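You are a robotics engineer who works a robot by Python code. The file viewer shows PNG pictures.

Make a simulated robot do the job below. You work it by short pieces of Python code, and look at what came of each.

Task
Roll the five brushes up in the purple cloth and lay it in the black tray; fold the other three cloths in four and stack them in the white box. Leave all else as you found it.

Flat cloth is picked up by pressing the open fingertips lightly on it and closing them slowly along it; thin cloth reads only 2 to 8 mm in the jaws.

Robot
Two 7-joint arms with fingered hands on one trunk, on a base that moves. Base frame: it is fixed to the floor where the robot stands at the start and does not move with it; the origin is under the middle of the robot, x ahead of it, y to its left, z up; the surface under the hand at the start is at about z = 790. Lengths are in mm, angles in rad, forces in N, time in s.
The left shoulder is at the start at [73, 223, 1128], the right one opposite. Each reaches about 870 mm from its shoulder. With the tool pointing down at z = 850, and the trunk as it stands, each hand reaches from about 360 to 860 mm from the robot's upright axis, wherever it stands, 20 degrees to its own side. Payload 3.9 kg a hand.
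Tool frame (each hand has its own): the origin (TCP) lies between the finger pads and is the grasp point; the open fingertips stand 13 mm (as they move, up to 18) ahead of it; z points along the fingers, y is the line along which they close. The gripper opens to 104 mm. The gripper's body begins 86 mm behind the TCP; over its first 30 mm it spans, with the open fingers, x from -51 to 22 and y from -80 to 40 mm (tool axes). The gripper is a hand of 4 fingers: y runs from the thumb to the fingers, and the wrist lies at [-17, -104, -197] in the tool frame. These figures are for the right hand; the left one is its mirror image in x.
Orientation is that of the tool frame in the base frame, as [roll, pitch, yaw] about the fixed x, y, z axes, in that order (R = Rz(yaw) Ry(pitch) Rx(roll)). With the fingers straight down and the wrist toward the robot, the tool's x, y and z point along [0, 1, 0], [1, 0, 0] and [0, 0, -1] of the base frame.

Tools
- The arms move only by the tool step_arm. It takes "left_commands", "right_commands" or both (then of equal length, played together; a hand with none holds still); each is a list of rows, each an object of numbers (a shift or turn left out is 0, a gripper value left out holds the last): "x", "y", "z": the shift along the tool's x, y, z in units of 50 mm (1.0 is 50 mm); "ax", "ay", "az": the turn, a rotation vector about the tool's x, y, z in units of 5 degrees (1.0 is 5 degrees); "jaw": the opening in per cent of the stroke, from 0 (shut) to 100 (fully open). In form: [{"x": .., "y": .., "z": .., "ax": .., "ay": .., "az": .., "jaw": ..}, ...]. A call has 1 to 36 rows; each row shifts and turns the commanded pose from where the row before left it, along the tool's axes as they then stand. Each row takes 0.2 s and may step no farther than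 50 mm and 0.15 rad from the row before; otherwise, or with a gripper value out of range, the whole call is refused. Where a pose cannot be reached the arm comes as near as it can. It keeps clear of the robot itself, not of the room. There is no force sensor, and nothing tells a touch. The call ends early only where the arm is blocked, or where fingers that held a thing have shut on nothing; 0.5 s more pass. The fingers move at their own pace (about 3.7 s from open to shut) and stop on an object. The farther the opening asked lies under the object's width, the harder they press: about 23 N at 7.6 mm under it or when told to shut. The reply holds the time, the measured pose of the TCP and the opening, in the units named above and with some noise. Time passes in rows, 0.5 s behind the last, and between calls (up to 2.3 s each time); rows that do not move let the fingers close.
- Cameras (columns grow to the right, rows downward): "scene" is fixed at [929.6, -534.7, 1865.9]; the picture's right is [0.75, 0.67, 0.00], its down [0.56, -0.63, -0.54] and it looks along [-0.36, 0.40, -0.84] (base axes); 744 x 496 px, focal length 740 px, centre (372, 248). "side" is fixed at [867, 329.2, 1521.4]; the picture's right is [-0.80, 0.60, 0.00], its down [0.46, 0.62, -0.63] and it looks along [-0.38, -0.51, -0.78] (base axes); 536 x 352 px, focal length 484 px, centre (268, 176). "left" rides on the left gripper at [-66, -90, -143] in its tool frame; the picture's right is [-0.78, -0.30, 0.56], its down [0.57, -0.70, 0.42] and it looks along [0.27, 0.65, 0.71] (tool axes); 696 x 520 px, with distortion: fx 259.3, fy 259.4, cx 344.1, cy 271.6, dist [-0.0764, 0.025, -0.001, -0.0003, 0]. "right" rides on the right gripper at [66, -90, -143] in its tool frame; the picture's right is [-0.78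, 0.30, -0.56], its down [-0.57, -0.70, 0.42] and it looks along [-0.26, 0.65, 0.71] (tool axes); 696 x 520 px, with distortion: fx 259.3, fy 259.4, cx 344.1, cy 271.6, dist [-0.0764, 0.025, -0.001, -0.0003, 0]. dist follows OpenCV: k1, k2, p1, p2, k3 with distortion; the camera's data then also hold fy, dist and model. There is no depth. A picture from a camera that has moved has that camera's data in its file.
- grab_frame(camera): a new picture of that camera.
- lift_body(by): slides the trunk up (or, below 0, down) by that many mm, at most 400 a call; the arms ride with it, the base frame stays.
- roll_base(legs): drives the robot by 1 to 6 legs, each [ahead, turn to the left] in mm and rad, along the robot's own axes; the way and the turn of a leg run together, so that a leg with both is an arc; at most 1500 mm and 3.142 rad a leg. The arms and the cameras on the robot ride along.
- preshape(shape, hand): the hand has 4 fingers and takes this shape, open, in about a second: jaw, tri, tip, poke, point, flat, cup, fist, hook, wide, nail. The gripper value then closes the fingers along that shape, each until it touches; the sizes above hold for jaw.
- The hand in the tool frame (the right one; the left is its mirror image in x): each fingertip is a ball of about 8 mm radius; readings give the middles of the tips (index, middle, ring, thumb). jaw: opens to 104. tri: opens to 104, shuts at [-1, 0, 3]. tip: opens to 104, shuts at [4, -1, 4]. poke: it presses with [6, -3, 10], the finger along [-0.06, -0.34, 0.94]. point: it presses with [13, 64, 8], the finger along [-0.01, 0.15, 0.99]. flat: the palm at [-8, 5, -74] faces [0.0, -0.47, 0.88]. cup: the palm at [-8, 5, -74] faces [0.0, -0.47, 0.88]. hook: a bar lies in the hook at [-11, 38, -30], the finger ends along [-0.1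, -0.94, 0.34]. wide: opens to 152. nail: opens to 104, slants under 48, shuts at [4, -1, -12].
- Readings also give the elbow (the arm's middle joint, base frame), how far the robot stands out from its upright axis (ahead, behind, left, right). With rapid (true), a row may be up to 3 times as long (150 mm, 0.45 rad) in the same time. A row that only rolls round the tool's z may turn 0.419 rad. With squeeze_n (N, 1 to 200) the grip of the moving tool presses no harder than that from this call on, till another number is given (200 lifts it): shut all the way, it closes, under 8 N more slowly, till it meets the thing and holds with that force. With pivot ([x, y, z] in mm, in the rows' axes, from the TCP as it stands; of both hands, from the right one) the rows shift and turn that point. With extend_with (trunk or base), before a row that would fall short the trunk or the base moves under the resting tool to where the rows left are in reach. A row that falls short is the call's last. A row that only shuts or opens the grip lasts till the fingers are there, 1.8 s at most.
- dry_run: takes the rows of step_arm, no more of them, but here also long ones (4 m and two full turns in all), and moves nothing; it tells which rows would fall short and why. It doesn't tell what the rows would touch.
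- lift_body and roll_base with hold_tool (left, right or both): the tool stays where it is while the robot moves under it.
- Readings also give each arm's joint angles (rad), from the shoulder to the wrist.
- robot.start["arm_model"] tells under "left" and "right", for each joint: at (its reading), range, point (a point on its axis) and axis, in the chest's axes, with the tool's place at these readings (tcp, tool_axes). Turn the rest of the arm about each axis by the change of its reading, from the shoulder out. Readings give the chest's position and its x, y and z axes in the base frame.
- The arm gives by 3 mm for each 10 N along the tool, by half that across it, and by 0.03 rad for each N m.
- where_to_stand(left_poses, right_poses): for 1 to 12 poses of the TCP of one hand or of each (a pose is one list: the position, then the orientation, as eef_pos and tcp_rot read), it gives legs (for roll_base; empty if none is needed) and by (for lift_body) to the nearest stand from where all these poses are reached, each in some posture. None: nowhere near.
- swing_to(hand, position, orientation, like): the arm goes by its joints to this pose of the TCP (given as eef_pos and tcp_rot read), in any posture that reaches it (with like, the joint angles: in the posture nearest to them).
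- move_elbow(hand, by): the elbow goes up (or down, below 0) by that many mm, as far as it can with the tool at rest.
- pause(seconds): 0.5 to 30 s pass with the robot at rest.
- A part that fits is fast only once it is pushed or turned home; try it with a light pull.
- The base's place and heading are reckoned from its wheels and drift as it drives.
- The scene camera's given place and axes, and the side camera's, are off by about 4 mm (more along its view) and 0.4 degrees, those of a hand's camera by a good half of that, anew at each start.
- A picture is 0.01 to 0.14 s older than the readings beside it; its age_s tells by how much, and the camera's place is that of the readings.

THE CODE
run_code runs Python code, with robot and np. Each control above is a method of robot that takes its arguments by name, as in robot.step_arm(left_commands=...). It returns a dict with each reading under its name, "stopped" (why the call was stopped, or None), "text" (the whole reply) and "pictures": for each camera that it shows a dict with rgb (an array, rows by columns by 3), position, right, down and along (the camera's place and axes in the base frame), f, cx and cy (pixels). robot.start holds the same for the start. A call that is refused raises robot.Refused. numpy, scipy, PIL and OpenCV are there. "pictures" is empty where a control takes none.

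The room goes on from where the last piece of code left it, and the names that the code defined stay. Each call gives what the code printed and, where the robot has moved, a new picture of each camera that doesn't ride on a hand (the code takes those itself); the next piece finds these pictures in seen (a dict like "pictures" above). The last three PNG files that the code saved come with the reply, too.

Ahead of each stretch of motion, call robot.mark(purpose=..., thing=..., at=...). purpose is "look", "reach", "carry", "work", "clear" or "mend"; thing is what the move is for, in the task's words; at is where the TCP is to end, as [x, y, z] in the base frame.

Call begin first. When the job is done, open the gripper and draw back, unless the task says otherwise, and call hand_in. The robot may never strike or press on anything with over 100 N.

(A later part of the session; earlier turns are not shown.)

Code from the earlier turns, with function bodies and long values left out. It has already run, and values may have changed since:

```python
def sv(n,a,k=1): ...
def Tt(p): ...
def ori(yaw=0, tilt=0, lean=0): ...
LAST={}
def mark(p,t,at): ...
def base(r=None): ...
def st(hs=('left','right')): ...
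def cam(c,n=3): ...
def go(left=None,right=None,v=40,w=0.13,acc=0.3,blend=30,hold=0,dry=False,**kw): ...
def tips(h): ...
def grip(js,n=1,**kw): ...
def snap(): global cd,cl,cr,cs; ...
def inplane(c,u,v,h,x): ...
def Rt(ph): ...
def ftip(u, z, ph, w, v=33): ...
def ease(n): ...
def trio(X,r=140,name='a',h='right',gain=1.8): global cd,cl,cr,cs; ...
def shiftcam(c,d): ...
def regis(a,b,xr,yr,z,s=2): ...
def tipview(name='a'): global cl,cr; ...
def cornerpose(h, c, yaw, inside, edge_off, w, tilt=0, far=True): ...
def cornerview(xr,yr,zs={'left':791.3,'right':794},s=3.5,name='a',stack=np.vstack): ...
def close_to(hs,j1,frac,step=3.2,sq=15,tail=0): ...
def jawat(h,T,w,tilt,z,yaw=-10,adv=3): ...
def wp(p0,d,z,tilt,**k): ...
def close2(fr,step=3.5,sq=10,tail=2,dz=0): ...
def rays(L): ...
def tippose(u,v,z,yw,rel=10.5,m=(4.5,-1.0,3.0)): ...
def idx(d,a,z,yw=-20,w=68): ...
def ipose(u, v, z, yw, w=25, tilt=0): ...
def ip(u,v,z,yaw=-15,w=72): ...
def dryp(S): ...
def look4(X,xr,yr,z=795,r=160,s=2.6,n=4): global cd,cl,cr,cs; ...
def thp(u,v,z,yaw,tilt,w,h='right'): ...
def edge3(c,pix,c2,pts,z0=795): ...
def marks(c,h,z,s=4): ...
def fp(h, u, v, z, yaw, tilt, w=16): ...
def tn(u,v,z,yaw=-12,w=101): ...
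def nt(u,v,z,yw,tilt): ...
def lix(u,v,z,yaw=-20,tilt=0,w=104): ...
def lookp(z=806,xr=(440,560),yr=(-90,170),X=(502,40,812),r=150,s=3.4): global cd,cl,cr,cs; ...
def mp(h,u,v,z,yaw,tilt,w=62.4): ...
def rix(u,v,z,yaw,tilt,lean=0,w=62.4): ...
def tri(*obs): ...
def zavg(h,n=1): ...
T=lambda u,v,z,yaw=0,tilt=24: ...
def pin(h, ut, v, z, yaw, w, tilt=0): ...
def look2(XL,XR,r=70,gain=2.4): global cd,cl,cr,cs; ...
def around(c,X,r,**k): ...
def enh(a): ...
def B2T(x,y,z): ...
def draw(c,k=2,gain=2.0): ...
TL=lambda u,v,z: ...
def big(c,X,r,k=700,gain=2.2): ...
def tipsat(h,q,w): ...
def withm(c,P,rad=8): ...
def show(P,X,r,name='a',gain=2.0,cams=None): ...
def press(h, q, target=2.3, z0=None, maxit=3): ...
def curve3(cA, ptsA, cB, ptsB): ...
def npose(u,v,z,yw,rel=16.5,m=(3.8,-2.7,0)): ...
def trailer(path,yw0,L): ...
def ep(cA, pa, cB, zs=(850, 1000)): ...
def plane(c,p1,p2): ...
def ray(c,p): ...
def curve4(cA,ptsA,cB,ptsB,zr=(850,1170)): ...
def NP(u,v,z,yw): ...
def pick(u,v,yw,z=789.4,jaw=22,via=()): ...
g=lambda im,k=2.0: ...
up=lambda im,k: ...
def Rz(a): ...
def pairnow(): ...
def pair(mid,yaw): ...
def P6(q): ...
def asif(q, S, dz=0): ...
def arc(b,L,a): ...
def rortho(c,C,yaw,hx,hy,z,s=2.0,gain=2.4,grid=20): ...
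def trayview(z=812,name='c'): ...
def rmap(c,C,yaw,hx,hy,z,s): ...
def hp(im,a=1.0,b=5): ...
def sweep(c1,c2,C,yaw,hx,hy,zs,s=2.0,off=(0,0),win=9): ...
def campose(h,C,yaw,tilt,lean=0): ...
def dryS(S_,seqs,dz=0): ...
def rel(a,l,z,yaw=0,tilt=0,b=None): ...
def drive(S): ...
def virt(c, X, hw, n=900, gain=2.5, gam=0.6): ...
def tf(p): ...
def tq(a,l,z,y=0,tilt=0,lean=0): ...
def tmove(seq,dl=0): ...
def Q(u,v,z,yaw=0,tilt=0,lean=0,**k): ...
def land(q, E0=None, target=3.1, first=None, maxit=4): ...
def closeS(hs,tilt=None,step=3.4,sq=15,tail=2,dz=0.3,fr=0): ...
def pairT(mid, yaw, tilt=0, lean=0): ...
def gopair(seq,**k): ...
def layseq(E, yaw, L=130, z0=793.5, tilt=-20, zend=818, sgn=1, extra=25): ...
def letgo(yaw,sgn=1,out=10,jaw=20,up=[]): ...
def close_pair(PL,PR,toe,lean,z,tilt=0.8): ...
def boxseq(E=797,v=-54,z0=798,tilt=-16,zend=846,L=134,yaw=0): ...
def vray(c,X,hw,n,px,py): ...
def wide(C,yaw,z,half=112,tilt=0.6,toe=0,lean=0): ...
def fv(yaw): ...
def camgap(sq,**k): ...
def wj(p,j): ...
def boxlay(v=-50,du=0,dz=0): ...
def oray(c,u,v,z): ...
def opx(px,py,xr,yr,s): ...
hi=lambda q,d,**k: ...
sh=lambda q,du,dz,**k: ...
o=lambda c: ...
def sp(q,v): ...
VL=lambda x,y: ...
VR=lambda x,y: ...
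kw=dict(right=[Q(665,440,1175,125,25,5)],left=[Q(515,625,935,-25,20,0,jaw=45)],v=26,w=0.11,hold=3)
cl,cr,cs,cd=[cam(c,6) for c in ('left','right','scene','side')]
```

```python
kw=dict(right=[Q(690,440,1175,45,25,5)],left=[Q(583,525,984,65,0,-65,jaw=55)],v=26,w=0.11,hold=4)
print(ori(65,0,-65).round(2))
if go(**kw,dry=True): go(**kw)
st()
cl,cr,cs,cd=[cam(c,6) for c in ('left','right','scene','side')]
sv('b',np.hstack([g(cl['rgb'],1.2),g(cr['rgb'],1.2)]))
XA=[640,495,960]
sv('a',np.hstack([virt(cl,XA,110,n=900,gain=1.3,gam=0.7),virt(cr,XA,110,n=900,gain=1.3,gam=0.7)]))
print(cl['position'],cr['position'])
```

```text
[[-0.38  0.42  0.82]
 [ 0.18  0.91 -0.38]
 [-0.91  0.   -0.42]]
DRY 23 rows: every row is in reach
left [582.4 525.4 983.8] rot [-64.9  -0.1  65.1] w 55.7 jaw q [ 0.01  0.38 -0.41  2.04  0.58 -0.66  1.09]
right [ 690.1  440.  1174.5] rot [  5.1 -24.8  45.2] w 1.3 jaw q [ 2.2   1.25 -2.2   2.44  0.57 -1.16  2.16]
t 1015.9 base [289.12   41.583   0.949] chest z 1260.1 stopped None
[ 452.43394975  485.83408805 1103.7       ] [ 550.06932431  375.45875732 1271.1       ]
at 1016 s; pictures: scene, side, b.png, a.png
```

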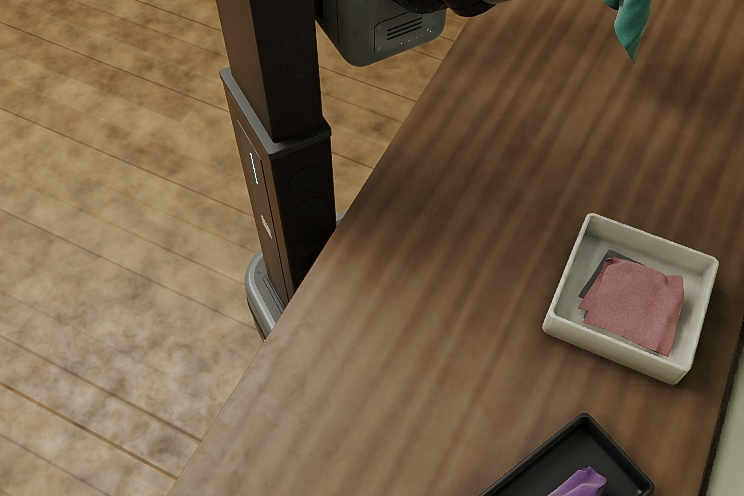

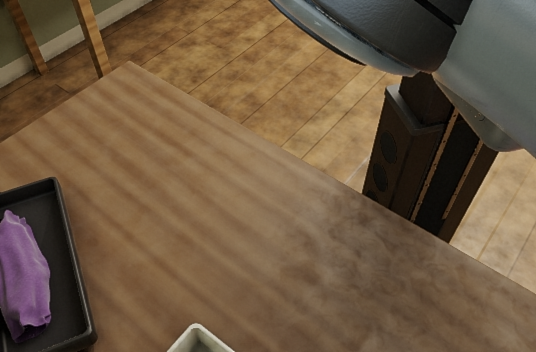

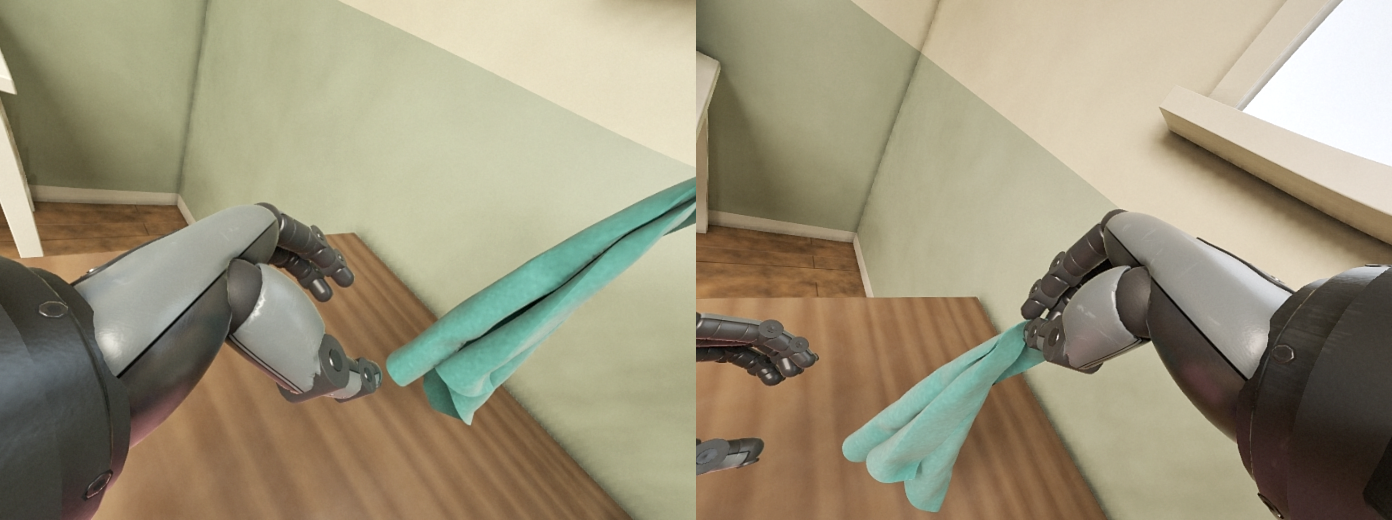

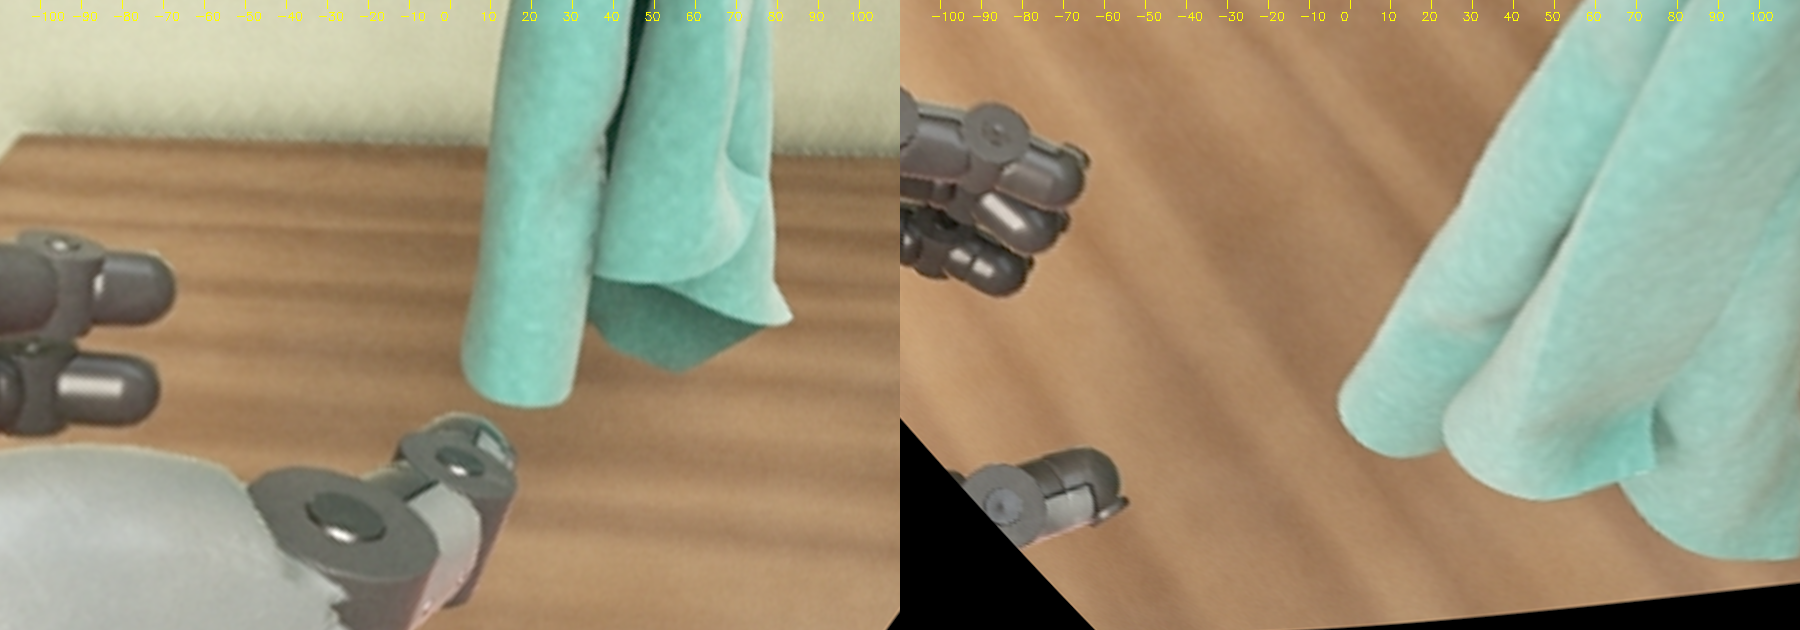

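```python
def vpx(c,X,hw,n,P):
    a=np.array(X,float)-c['position']; D=np.linalg.norm(a); a/=D; r=np.cross(a,[0,0,1]); r/=np.linalg.norm(r); d=np.cross(a,r)
    q=np.atleast_2d(P)-c['position']; q=q*(D/(q@a))[:,None]; return np.c_[n/2+q@r*n/2/hw,n*0.35+q@d*n/2/hw].round(0)
tp=tips('left'); print(tp.round(1)); print(vpx(cl,XA,110,900,tp)); print(vpx(cr,XA,110,900,tp))
VL=lambda x,y:vray(cl,XA,110,900,x,y); VR=lambda x,y:vray(cr,XA,110,900,x,y)
for dx,dy in ((0,0),):
    print('near rim',rays([VL(522,407),VR(462+dx,445+dy)]))
    print('rim centre',rays([VL(520,362),VR(497+dx,403+dy)]))
    print('kink',rays([VL(595,160),VR(590+dx,320+dy)]))
    print('B',rays([VL(765,180),VR(750+dx,470+dy)]))
    print('mid rim',rays([VL(630,281),VR(565+dx,470+dy)]))
```

```text
[[604.2 555.1 991.1]
 [596.4 558.5 972.1]
 [585.7 563.5 954. ]
 [568.7 491.7 983.3]]
[[138. 291.]
 [128. 388.]
 [106. 488.]
 [449. 460.]]
[[172. 155.]
 [151. 203.]
 [118. 247.]
 [195. 458.]]
near rim (array([627.6, 474.5, 940.1]), [2.5, 2.5])
rim centre (array([639.8, 475.9, 944.9]), [1.6, 1.6])
kink (array([652.9, 462. , 996.4]), [0.1, 0.1])
B (array([662. , 418.4, 986.6]), [1.2, 1.2])
mid rim (array([636.2, 448.8, 971.7]), [4.7, 4.7])
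at 1016 s; pictures: none, as the robot has not moved
```

```python
dx,dy=13,-20
print('near rim',rays([VL(522,407),VR(462+dx,445+dy)]))
print('rim centre',rays([VL(520,362),VR(497+dx,403+dy)]))
print('kink',rays([VL(595,160),VR(590+dx,320+dy)]))
print('mid rim',rays([VL(630,281),VR(565+dx,470+dy)]))
def onz(cp,z): c,P=cp; d=P-c['position']; return (c['position']+d*(z-c['position'][2])/d[2]).round(0)
for z in (935,942):
    print(z,'L',[onz(VL(*p),z)[:2] for p in [(461,355),(475,390),(520,407),(560,403),(573,385)]])
    print(z,'R',[onz(VR(p[0]+dx,p[1]+dy),z)[:2] for p in [(445,375),(438,405),(462,445),(500,457),(543,445)]])
print('mid',[onz(VL(*p),970)[:2] for p in [(595,272),(650,283),(715,265)]],[onz(VR(p[0]+dx,p[1]+dy),970)[:2] for p in [(543,425),(570,475),(640,499),(715,483)]])
```

```text
near rim (array([633.6, 476.1, 936. ]), [0.4, 0.4])
rim centre (array([645.9, 477.4, 941. ]), [0.5, 0.5])
kink (array([658.1, 462.9, 994.5]), [1.6, 1.6])
mid rim (array([641.6, 449.6, 968.9]), [2.9, 2.9])
935 L [array([655., 493.]), array([641., 489.]), array([635., 477.]), array([637., 467.]), array([644., 463.])]
935 R [array([642., 494.]), array([635., 488.]), array([634., 476.]), array([639., 468.]), array([650., 464.])]
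942 L [array([646., 492.]), array([633., 488.]), array([627., 477.]), array([629., 467.]), array([636., 464.])]
942 R [array([640., 492.]), array([634., 486.]), array([632., 474.]), array([637., 466.]), array([648., 462.])]
mid [array([646., 460.]), array([642., 447.]), array([650., 431.])] [array([643., 458.]), array([640., 445.]), array([649., 431.]), array([665., 424.])]
at 1016 s; pictures: none, as the robot has not moved
```

```python
mark('reach','green cloth, its edge beside the neighbouring corner',[665,479,955])
w_=[Q(612,486,970,82,0,-74,jaw=46),sp(Q(664,479.5,955,85,0,-76,jaw=46),10)]
if go(left=w_,v=18,blend=14,dry=True): go(left=w_,v=18,blend=14,hold=2)
st()
cl,cr=[cam(c,4) for c in ('left','right')]
XA=[660,479,955]
sv('a',np.hstack([virt(cl,XA,80,n=900,gain=1.3,gam=0.7),virt(cr,XA,80,n=900,gain=1.3,gam=0.7)]))
```

```text
DRY 10 rows: every row is in reach
left [663.7 479.2 953.8] rot [-75.6   0.3  84.8] w 47.7 jaw q [ 0.02  0.16 -0.68  1.64 -0.9  -0.35  2.49]
right [ 690.2  440.  1174.5] rot [  5.1 -24.8  45.2] w 1.3 jaw q [ 2.21  1.25 -2.2   2.44  0.57 -1.16  2.16]
t 1020.0 base [289.12   41.583   0.949] chest z 1260.0 stopped None
at 1020 s; pictures: scene, side, a.png
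```

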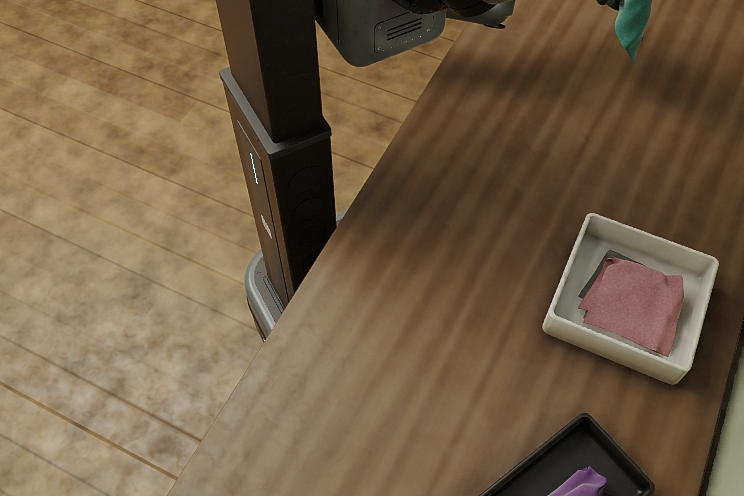

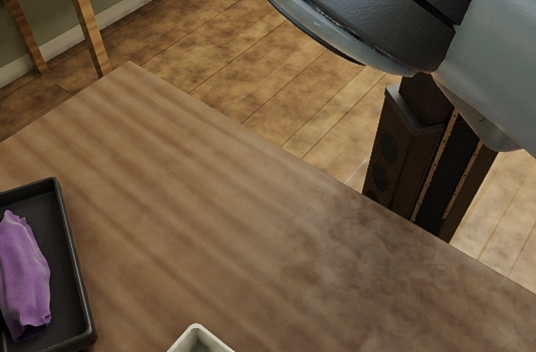

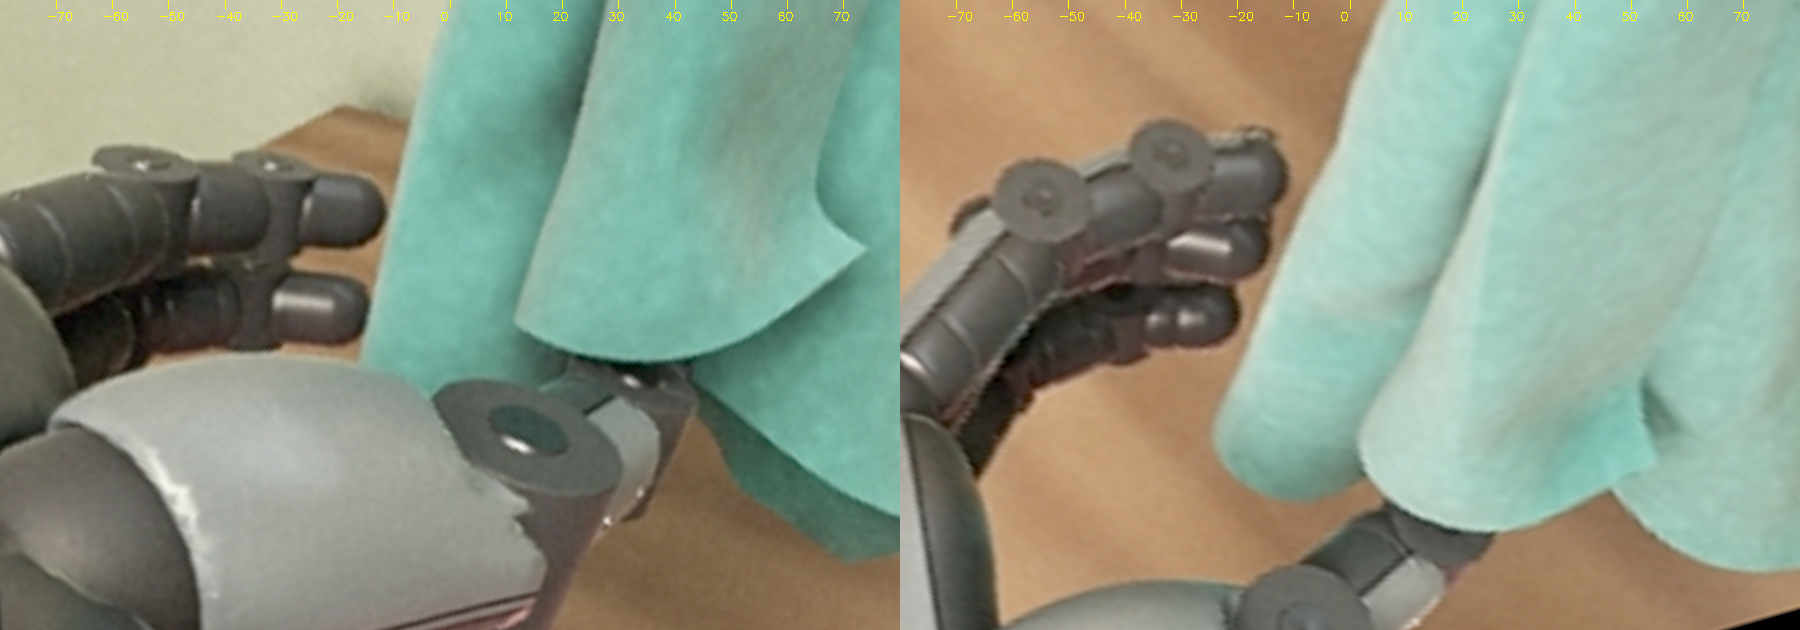

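```python
mark('work','green cloth: pinch the edge beside the second corner',[665,479,955])
grip({'left':0},3,squeeze_n=15)
st()
cl,cr=[cam(c,4) for c in ('left','right')]
sv('a',np.hstack([virt(cl,XA,80,n=900,gain=1.3,gam=0.7),virt(cr,XA,80,n=900,gain=1.3,gam=0.7)]))
```

```text
left [663.5 479.2 953.9] rot [-75.6   0.2  84.8] w 0.0 jaw q [ 0.02  0.16 -0.68  1.64 -0.89 -0.36  2.49]
right [ 690.2  440.  1174.3] rot [  5.1 -24.8  45.2] w 1.3 jaw q [ 2.2   1.25 -2.2   2.44  0.57 -1.16  2.16]
t 1023.0 base [289.12   41.583   0.949] chest z 1259.9 stopped None
at 1023 s; pictures: scene, side, a.png
```

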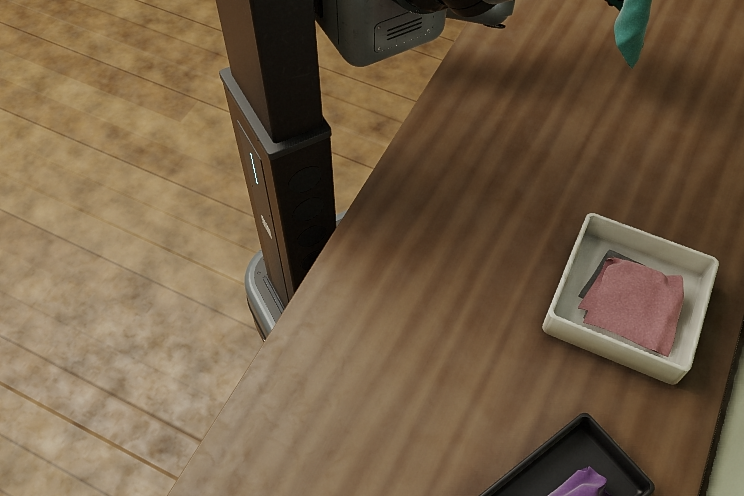

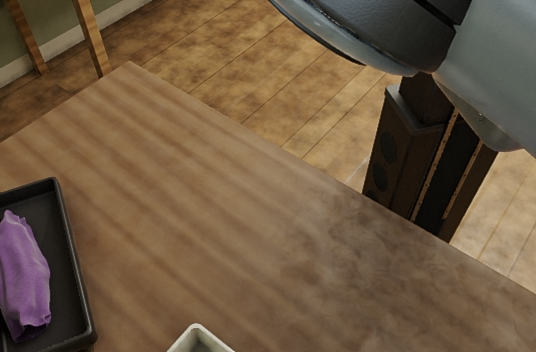

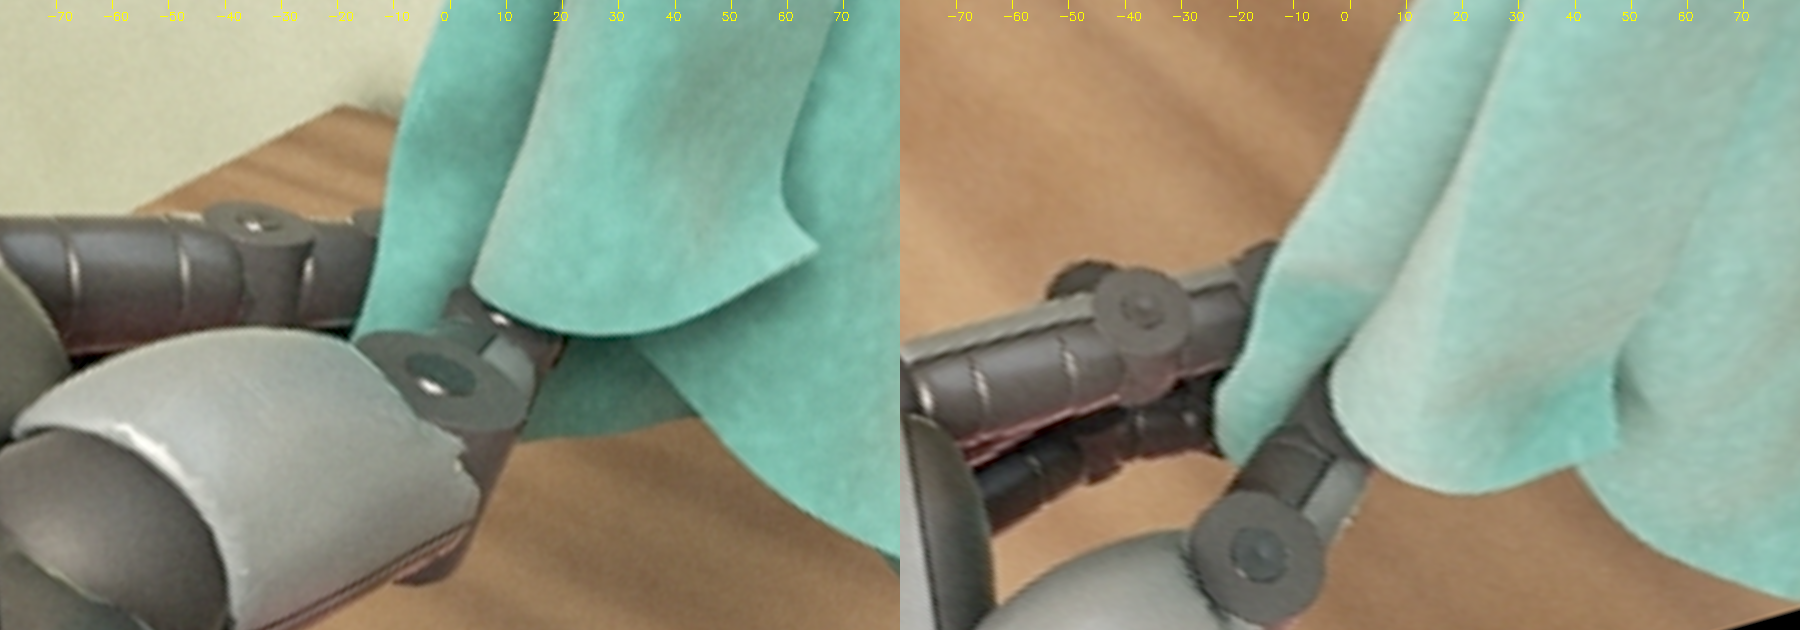

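```python
B0=base(); YG=54; FG=fv(YG)
Cg=lambda d,l=0:B0[:2]+FG*d+np.array([-FG[1],FG[0]])*l
fin=(Q(*Cg(450,107),1040,YG,5,-8),Q(*Cg(450,-107),1040,YG,8,4))
mid=(Q(590,478,990,72,2,-45),Q(680,385,1115,50,17,5))
print(camgap([mid,fin]))
mark('work','green cloth: spread it between the hands',[*Cg(450),1040])
if gopair([mid,fin],v=18,w=0.1,blend=40,dry=True): gopair([mid,fin],v=18,w=0.1,blend=40,hold=3)
st()
cl,cr,cs,cd=[cam(c,4) for c in ('left','right','scene','side')]
sv('b',np.hstack([g(cl['rgb'],1.2),g(cr['rgb'],1.2)]))
sv('c',virt(cs,[*Cg(450),920],200,n=900,gain=1.3))
```

```text
108.3526302804484
DRY 16 rows: every row is in reach
left [ 467.   468.3 1040.7] rot [-7.7 -4.9 53.8] w 0.0 jaw q [ 0.18  0.53 -0.6   2.51  0.11 -1.7   0.91]
right [ 640.6  342.6 1039.5] rot [ 4.1 -8.3 53.9] w 1.3 jaw q [ 0.11  0.46 -0.61  2.51 -0.06 -1.69  0.81]
t 1029.8 base [289.12   41.583   0.949] chest z 1259.8 stopped None
at 1031 s; pictures: scene, side, b.png, c.png
```

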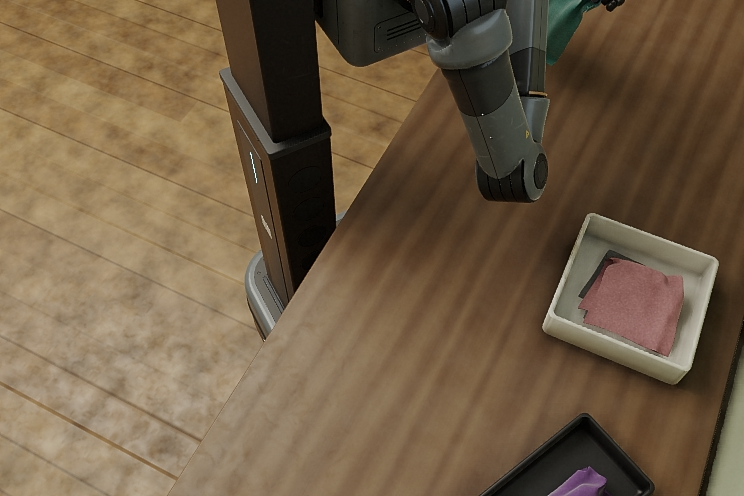

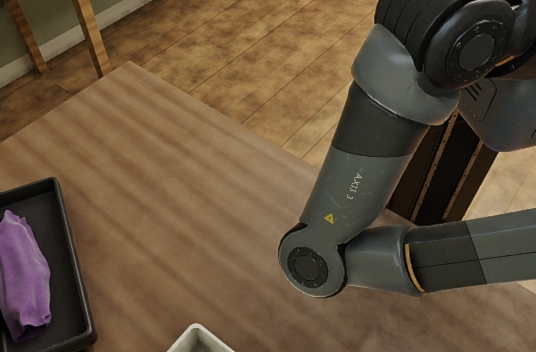

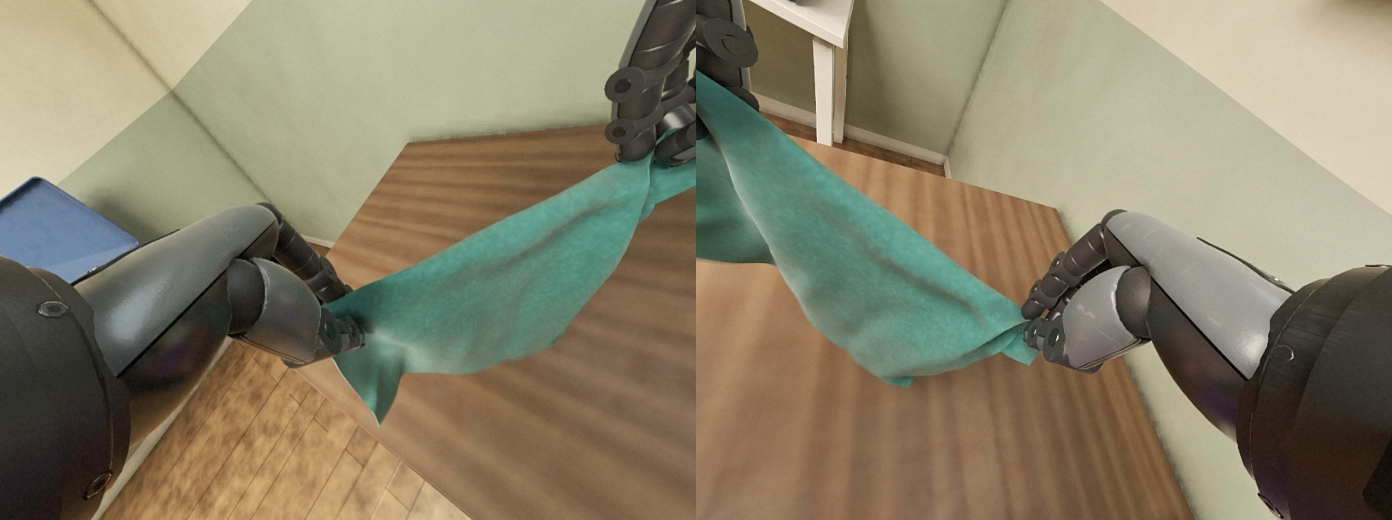

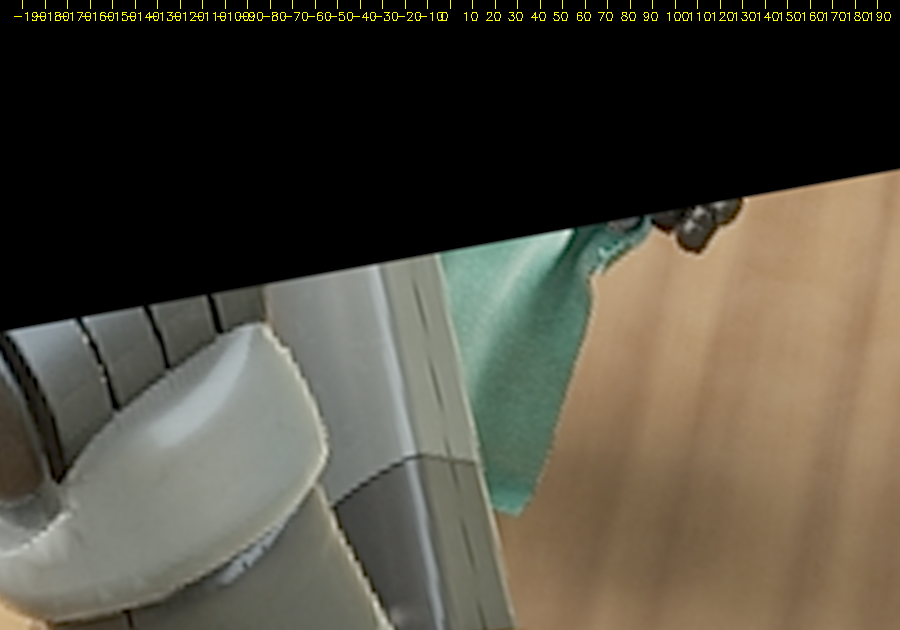

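```python
X=[*Cg(445),950]
sv('a',np.hstack([virt(cl,X,190,n=900,gain=1.3,gam=0.7),virt(cr,X,190,n=900,gain=1.3,gam=0.7)]))
print(Tt(LAST['left_elbow']),Tt(LAST['right_elbow']))
def glay(E=440,L=185):
    pts=[(-45,L+18,0),(-10,L-4,-3),(50,L*0.80,-4),(125,L*0.45,8),(L-5,42,22),(L+4,24,25)]
    return [pairT([*Cg(E+a),793.5+z],YG,t) for a,z,t in pts]
sq=glay()
d=dryp({'left':[(s[0]['p'],s[0]['R']) for s in sq],'right':[(s[1]['p'],s[1]['R']) for s in sq]}); print(d['text'][:1500])
```

```text
[  86.64511208  370.15597328 1011.        ] [633.11178379 -46.71690508 998.        ]
left hand would fall short: row 1 (row 1: the arm would meet the robot's body; short by 21.0 mm and 0.0 rad; another posture of the arm reaches the last pose; with extend_with the robot looks for a place from which the rows are in reach)
left hand would fall short: row 1 (row 1: the arm would meet the robot's body; short by 21.0 mm and 0.0 rad; another posture of the arm reaches the last pose; with extend_with the robot looks for a place from which the rows are in reach)
right hand would fall short: row 1 (row 1: the arm would meet the robot's body; short by 29.0 mm and 0.0 rad; another posture of the arm reaches the last pose; with extend_with the robot looks for a place from which the rows are in reach)
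left fingertips at the last pose, as now bent (base frame): [[398.0, 745.0, 816.0], [382.0, 752.0, 814.0], [363.0, 755.0, 813.0], [388.0, 737.0, 810.0]]
right fingertips at the last pose, as now bent (base frame): [[587.0, 678.0, 819.0], [603.0, 670.0, 817.0], [620.0, 659.0, 816.0], [589.0, 663.0, 813.0]]
at 1031 s; pictures: scene, side, a.png
```

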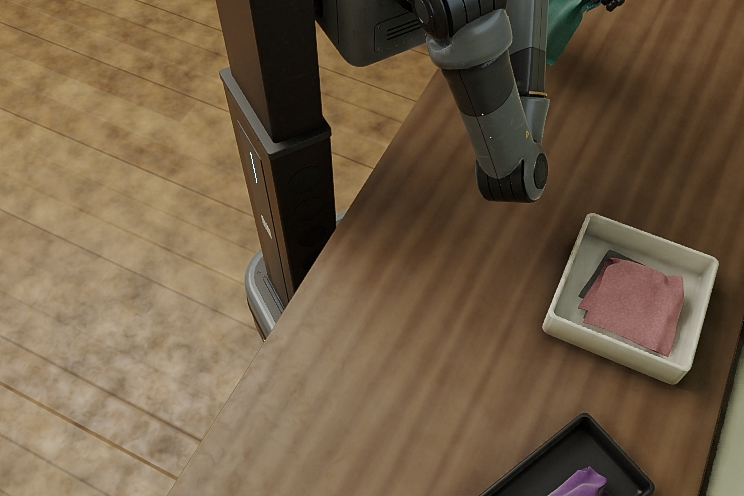

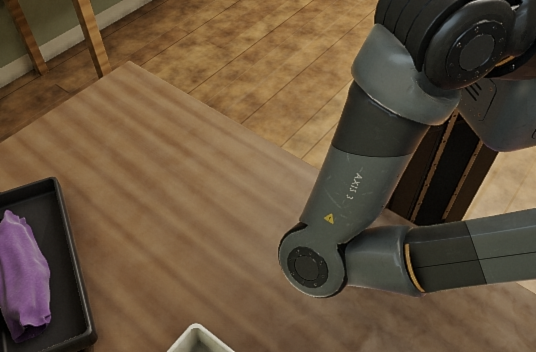

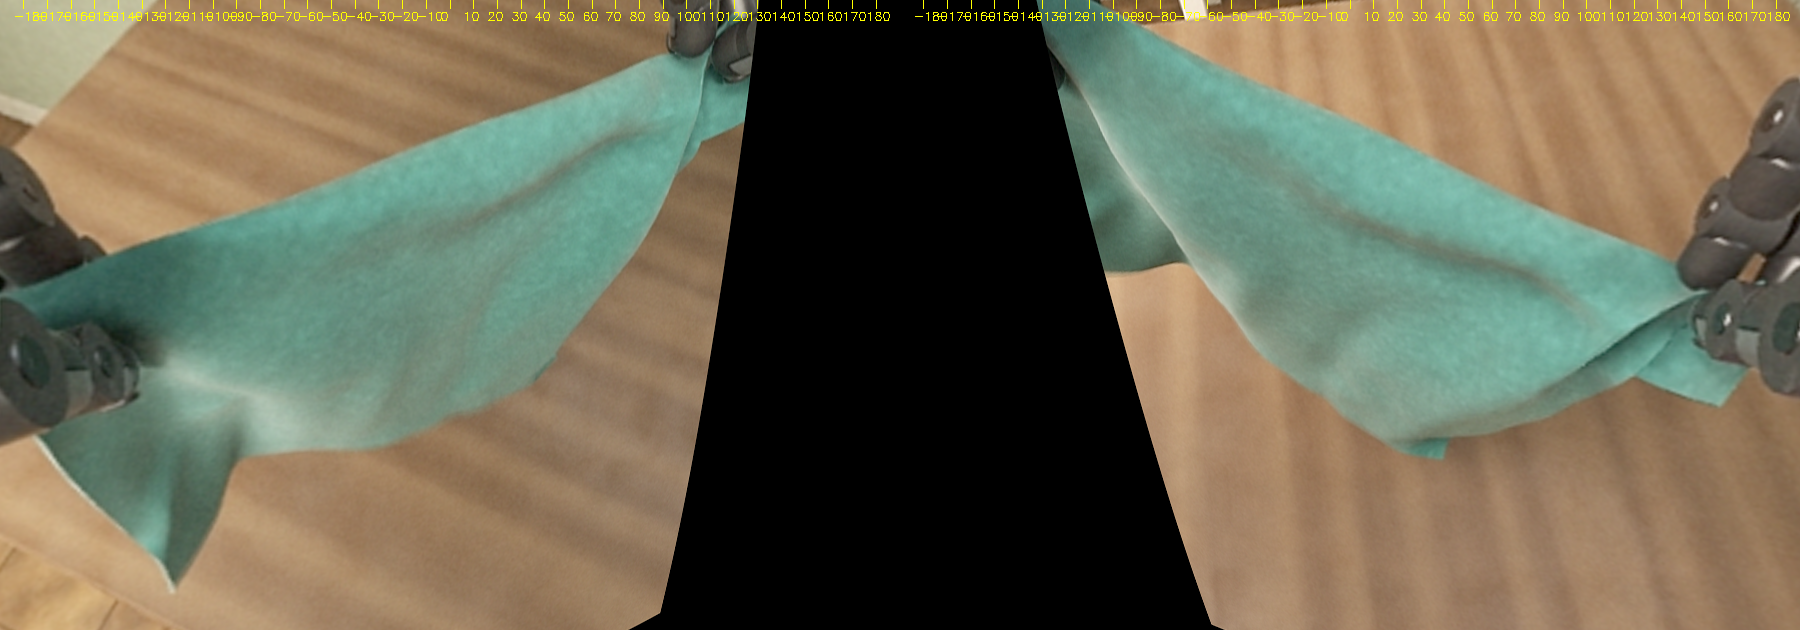

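```python
def loc(P): d=np.array(P[:2])-B0[:2]; return np.array([d@FG,d@np.array([-FG[1],FG[0]]),P[2]]).round(0)
VL=lambda x,y:vray(cl,X,190,900,x,y); VR=lambda x,y:vray(cr,X,190,900,x,y); VS=lambda x,y:vray(cs,[*Cg(450),920],200,900,x,y)
for nm,L in [('c2 LR',[VL(555,357),VR(543,458)]),('c2 RS',[VS(520,512),VR(543,458)]),('c2 LS',[VS(520,512),VL(555,357)]),('c1 RS',[VS(595,275),VR(822,405)]),('c1 RS2',[VS(520,512),VR(822,405)]),('notch',[VL(700,143),VR(737,377)])]:
    P,e=rays(L); print(nm,loc(P),e)
for z in (840,870,900): print('D',loc(onz(VL(175,590),z)))
sv('a',np.hstack([virt(cl,[*Cg(450,-95),1010],70,n=800,gain=1.5,gam=0.7),virt(cr,[*Cg(450,-95),1010],70,n=800,gain=1.5,gam=0.7)]))
cs=cam('scene',8); sv('c',virt(cs,[*Cg(450,-95),930],110,n=900,gain=1.5))
```

```text
c2 LR [431. -60. 860.] [1.3, 1.3]
c2 RS [434. -61. 851.] [0.1, 0.1]
c2 LS [431. -63. 854.] [0.7, 0.7]
c1 RS [ 424. -114. 1024.] [3.6, 3.6]
c1 RS2 [ 413. -127.  956.] [48.6, 48.6]
notch [ 432.  -97. 1012.] [1.2, 1.2]
D [431. 173. 840.]
D [424. 162. 870.]
D [417. 153. 900.]
at 1031 s; pictures: a.png, c.png
```

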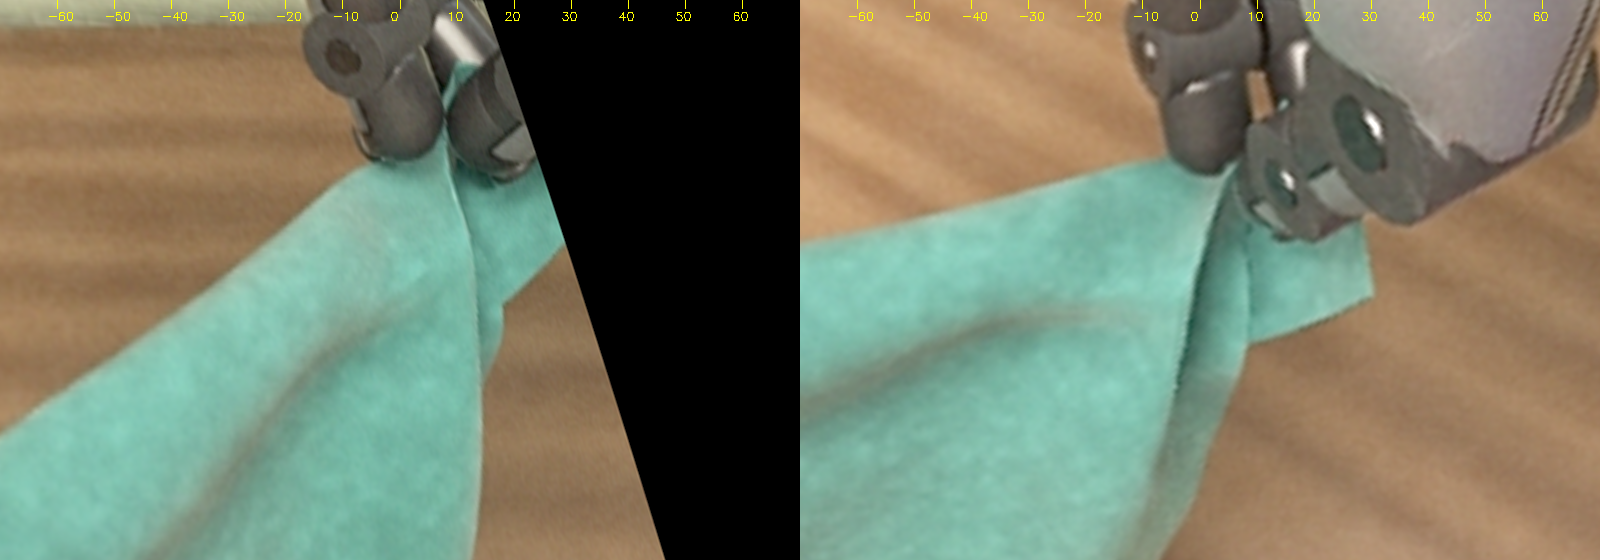

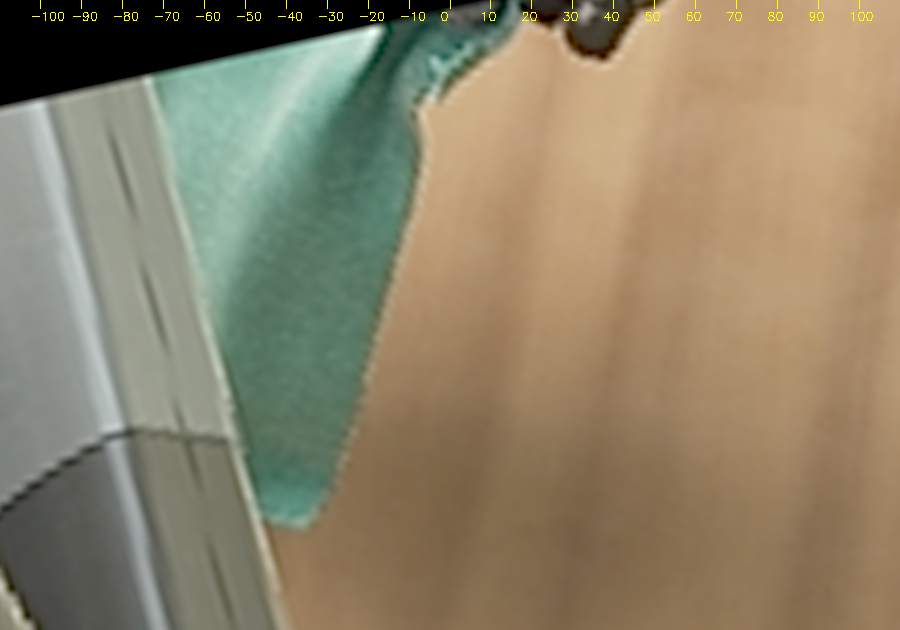

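```python
mark('work','green cloth: lay it out flat on the table',[*Cg(655),832])
sq=[pairT([*Cg(a),z],YG,t) for a,z,t in [(444,992,0),(474,966,-2),(545,922,0),(615,872,6),(655,834,12)]]
if gopair(sq,v=18,blend=25,dry=True): gopair(sq,v=18,blend=25)
st(); print(Tt(LAST['left_elbow']),Tt(LAST['right_elbow']))
cl,cr,cs,cd=[cam(c,4) for c in ('left','right','scene','side')]
sv('b',np.hstack([g(cl['rgb'],1.2),g(cr['rgb'],1.2)]))
o=lambda c:rortho(c,Cg(600,10),YG,170,190,795,s=1.9,gain=1.3)
sv('a',np.hstack([o(cl),o(cr)]))
```

```text
DRY 20 rows: every row is in reach
left [587.1 634.3 834.2] rot [ -7.8 -16.8  53.9] w 0.0 jaw q [ 0.32  0.35 -0.65  1.46 -0.17 -0.72  0.98]
right [760.8 508.7 832.8] rot [  4.3 -20.   54.1] w 1.3 jaw q [ 0.26  0.31 -0.61  1.45 -0.32 -0.7   1.  ]
t 1035.6 base [289.12   41.583   0.949] chest z 1259.3 stopped None
[ 153.89993396  372.69938332 1004.2       ] [625.65375875  16.59500425 996.        ]
at 1036 s; pictures: scene, side, b.png, a.png
```

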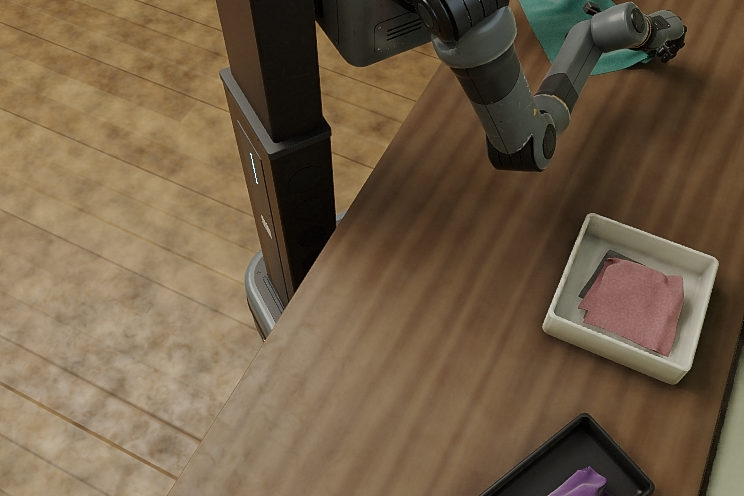

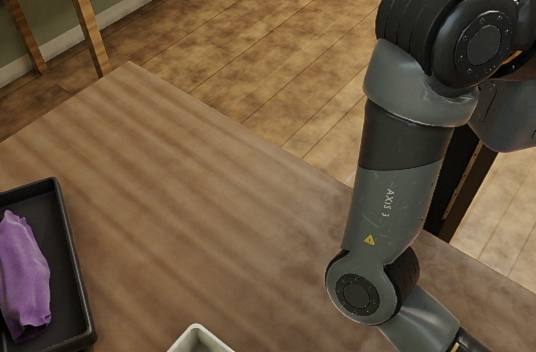

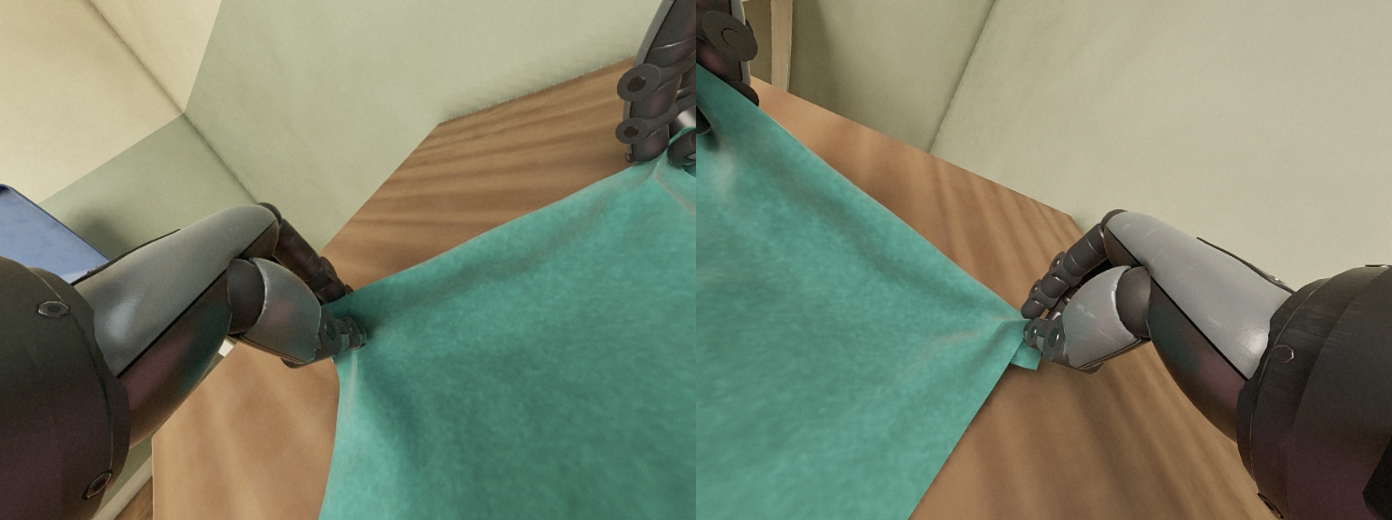

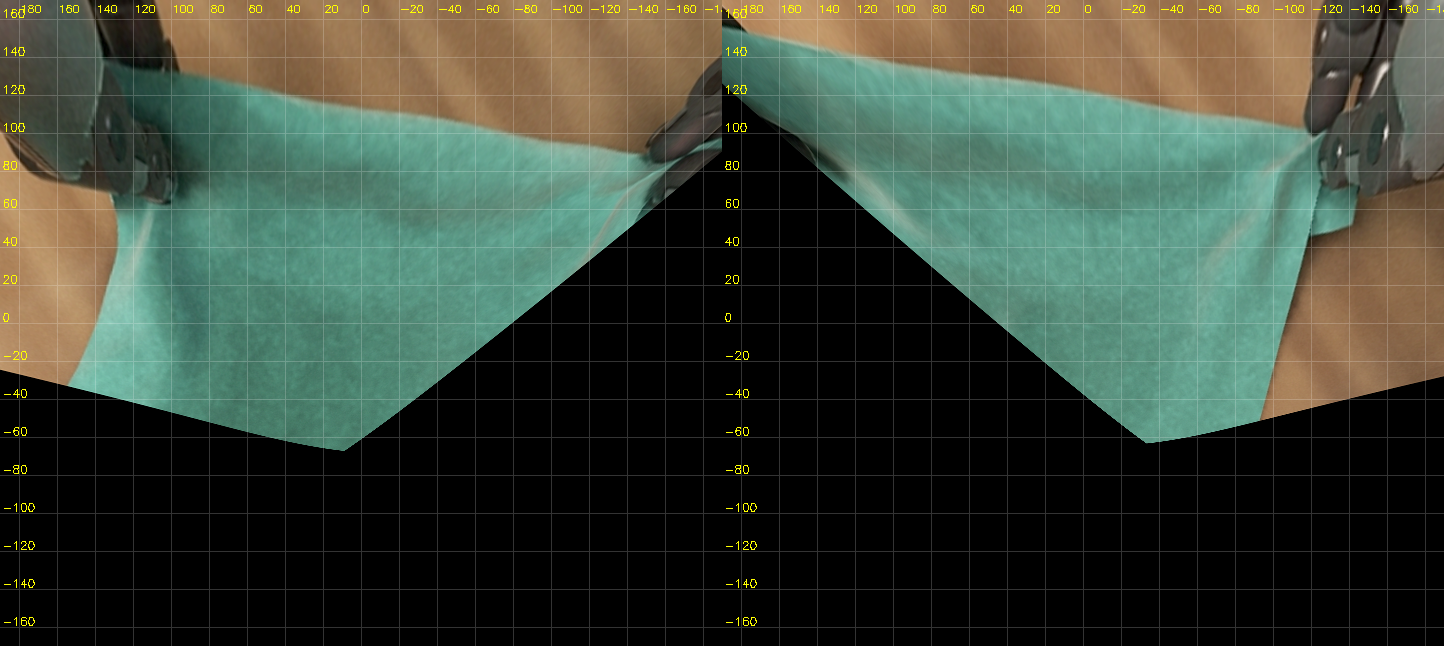

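```python
cs=cam('scene',8)
sv('c',virt(cs,[*Cg(600,-60),810],190,n=1100,gain=1.4))
sv('a',np.hstack([virt(cl,[*Cg(655,107),825],70,n=800,gain=1.6,gam=0.7),virt(cr,[*Cg(655,-107),825],70,n=800,gain=1.6,gam=0.7)]))
```

```text
at 1036 s; pictures: c.png, a.png
```

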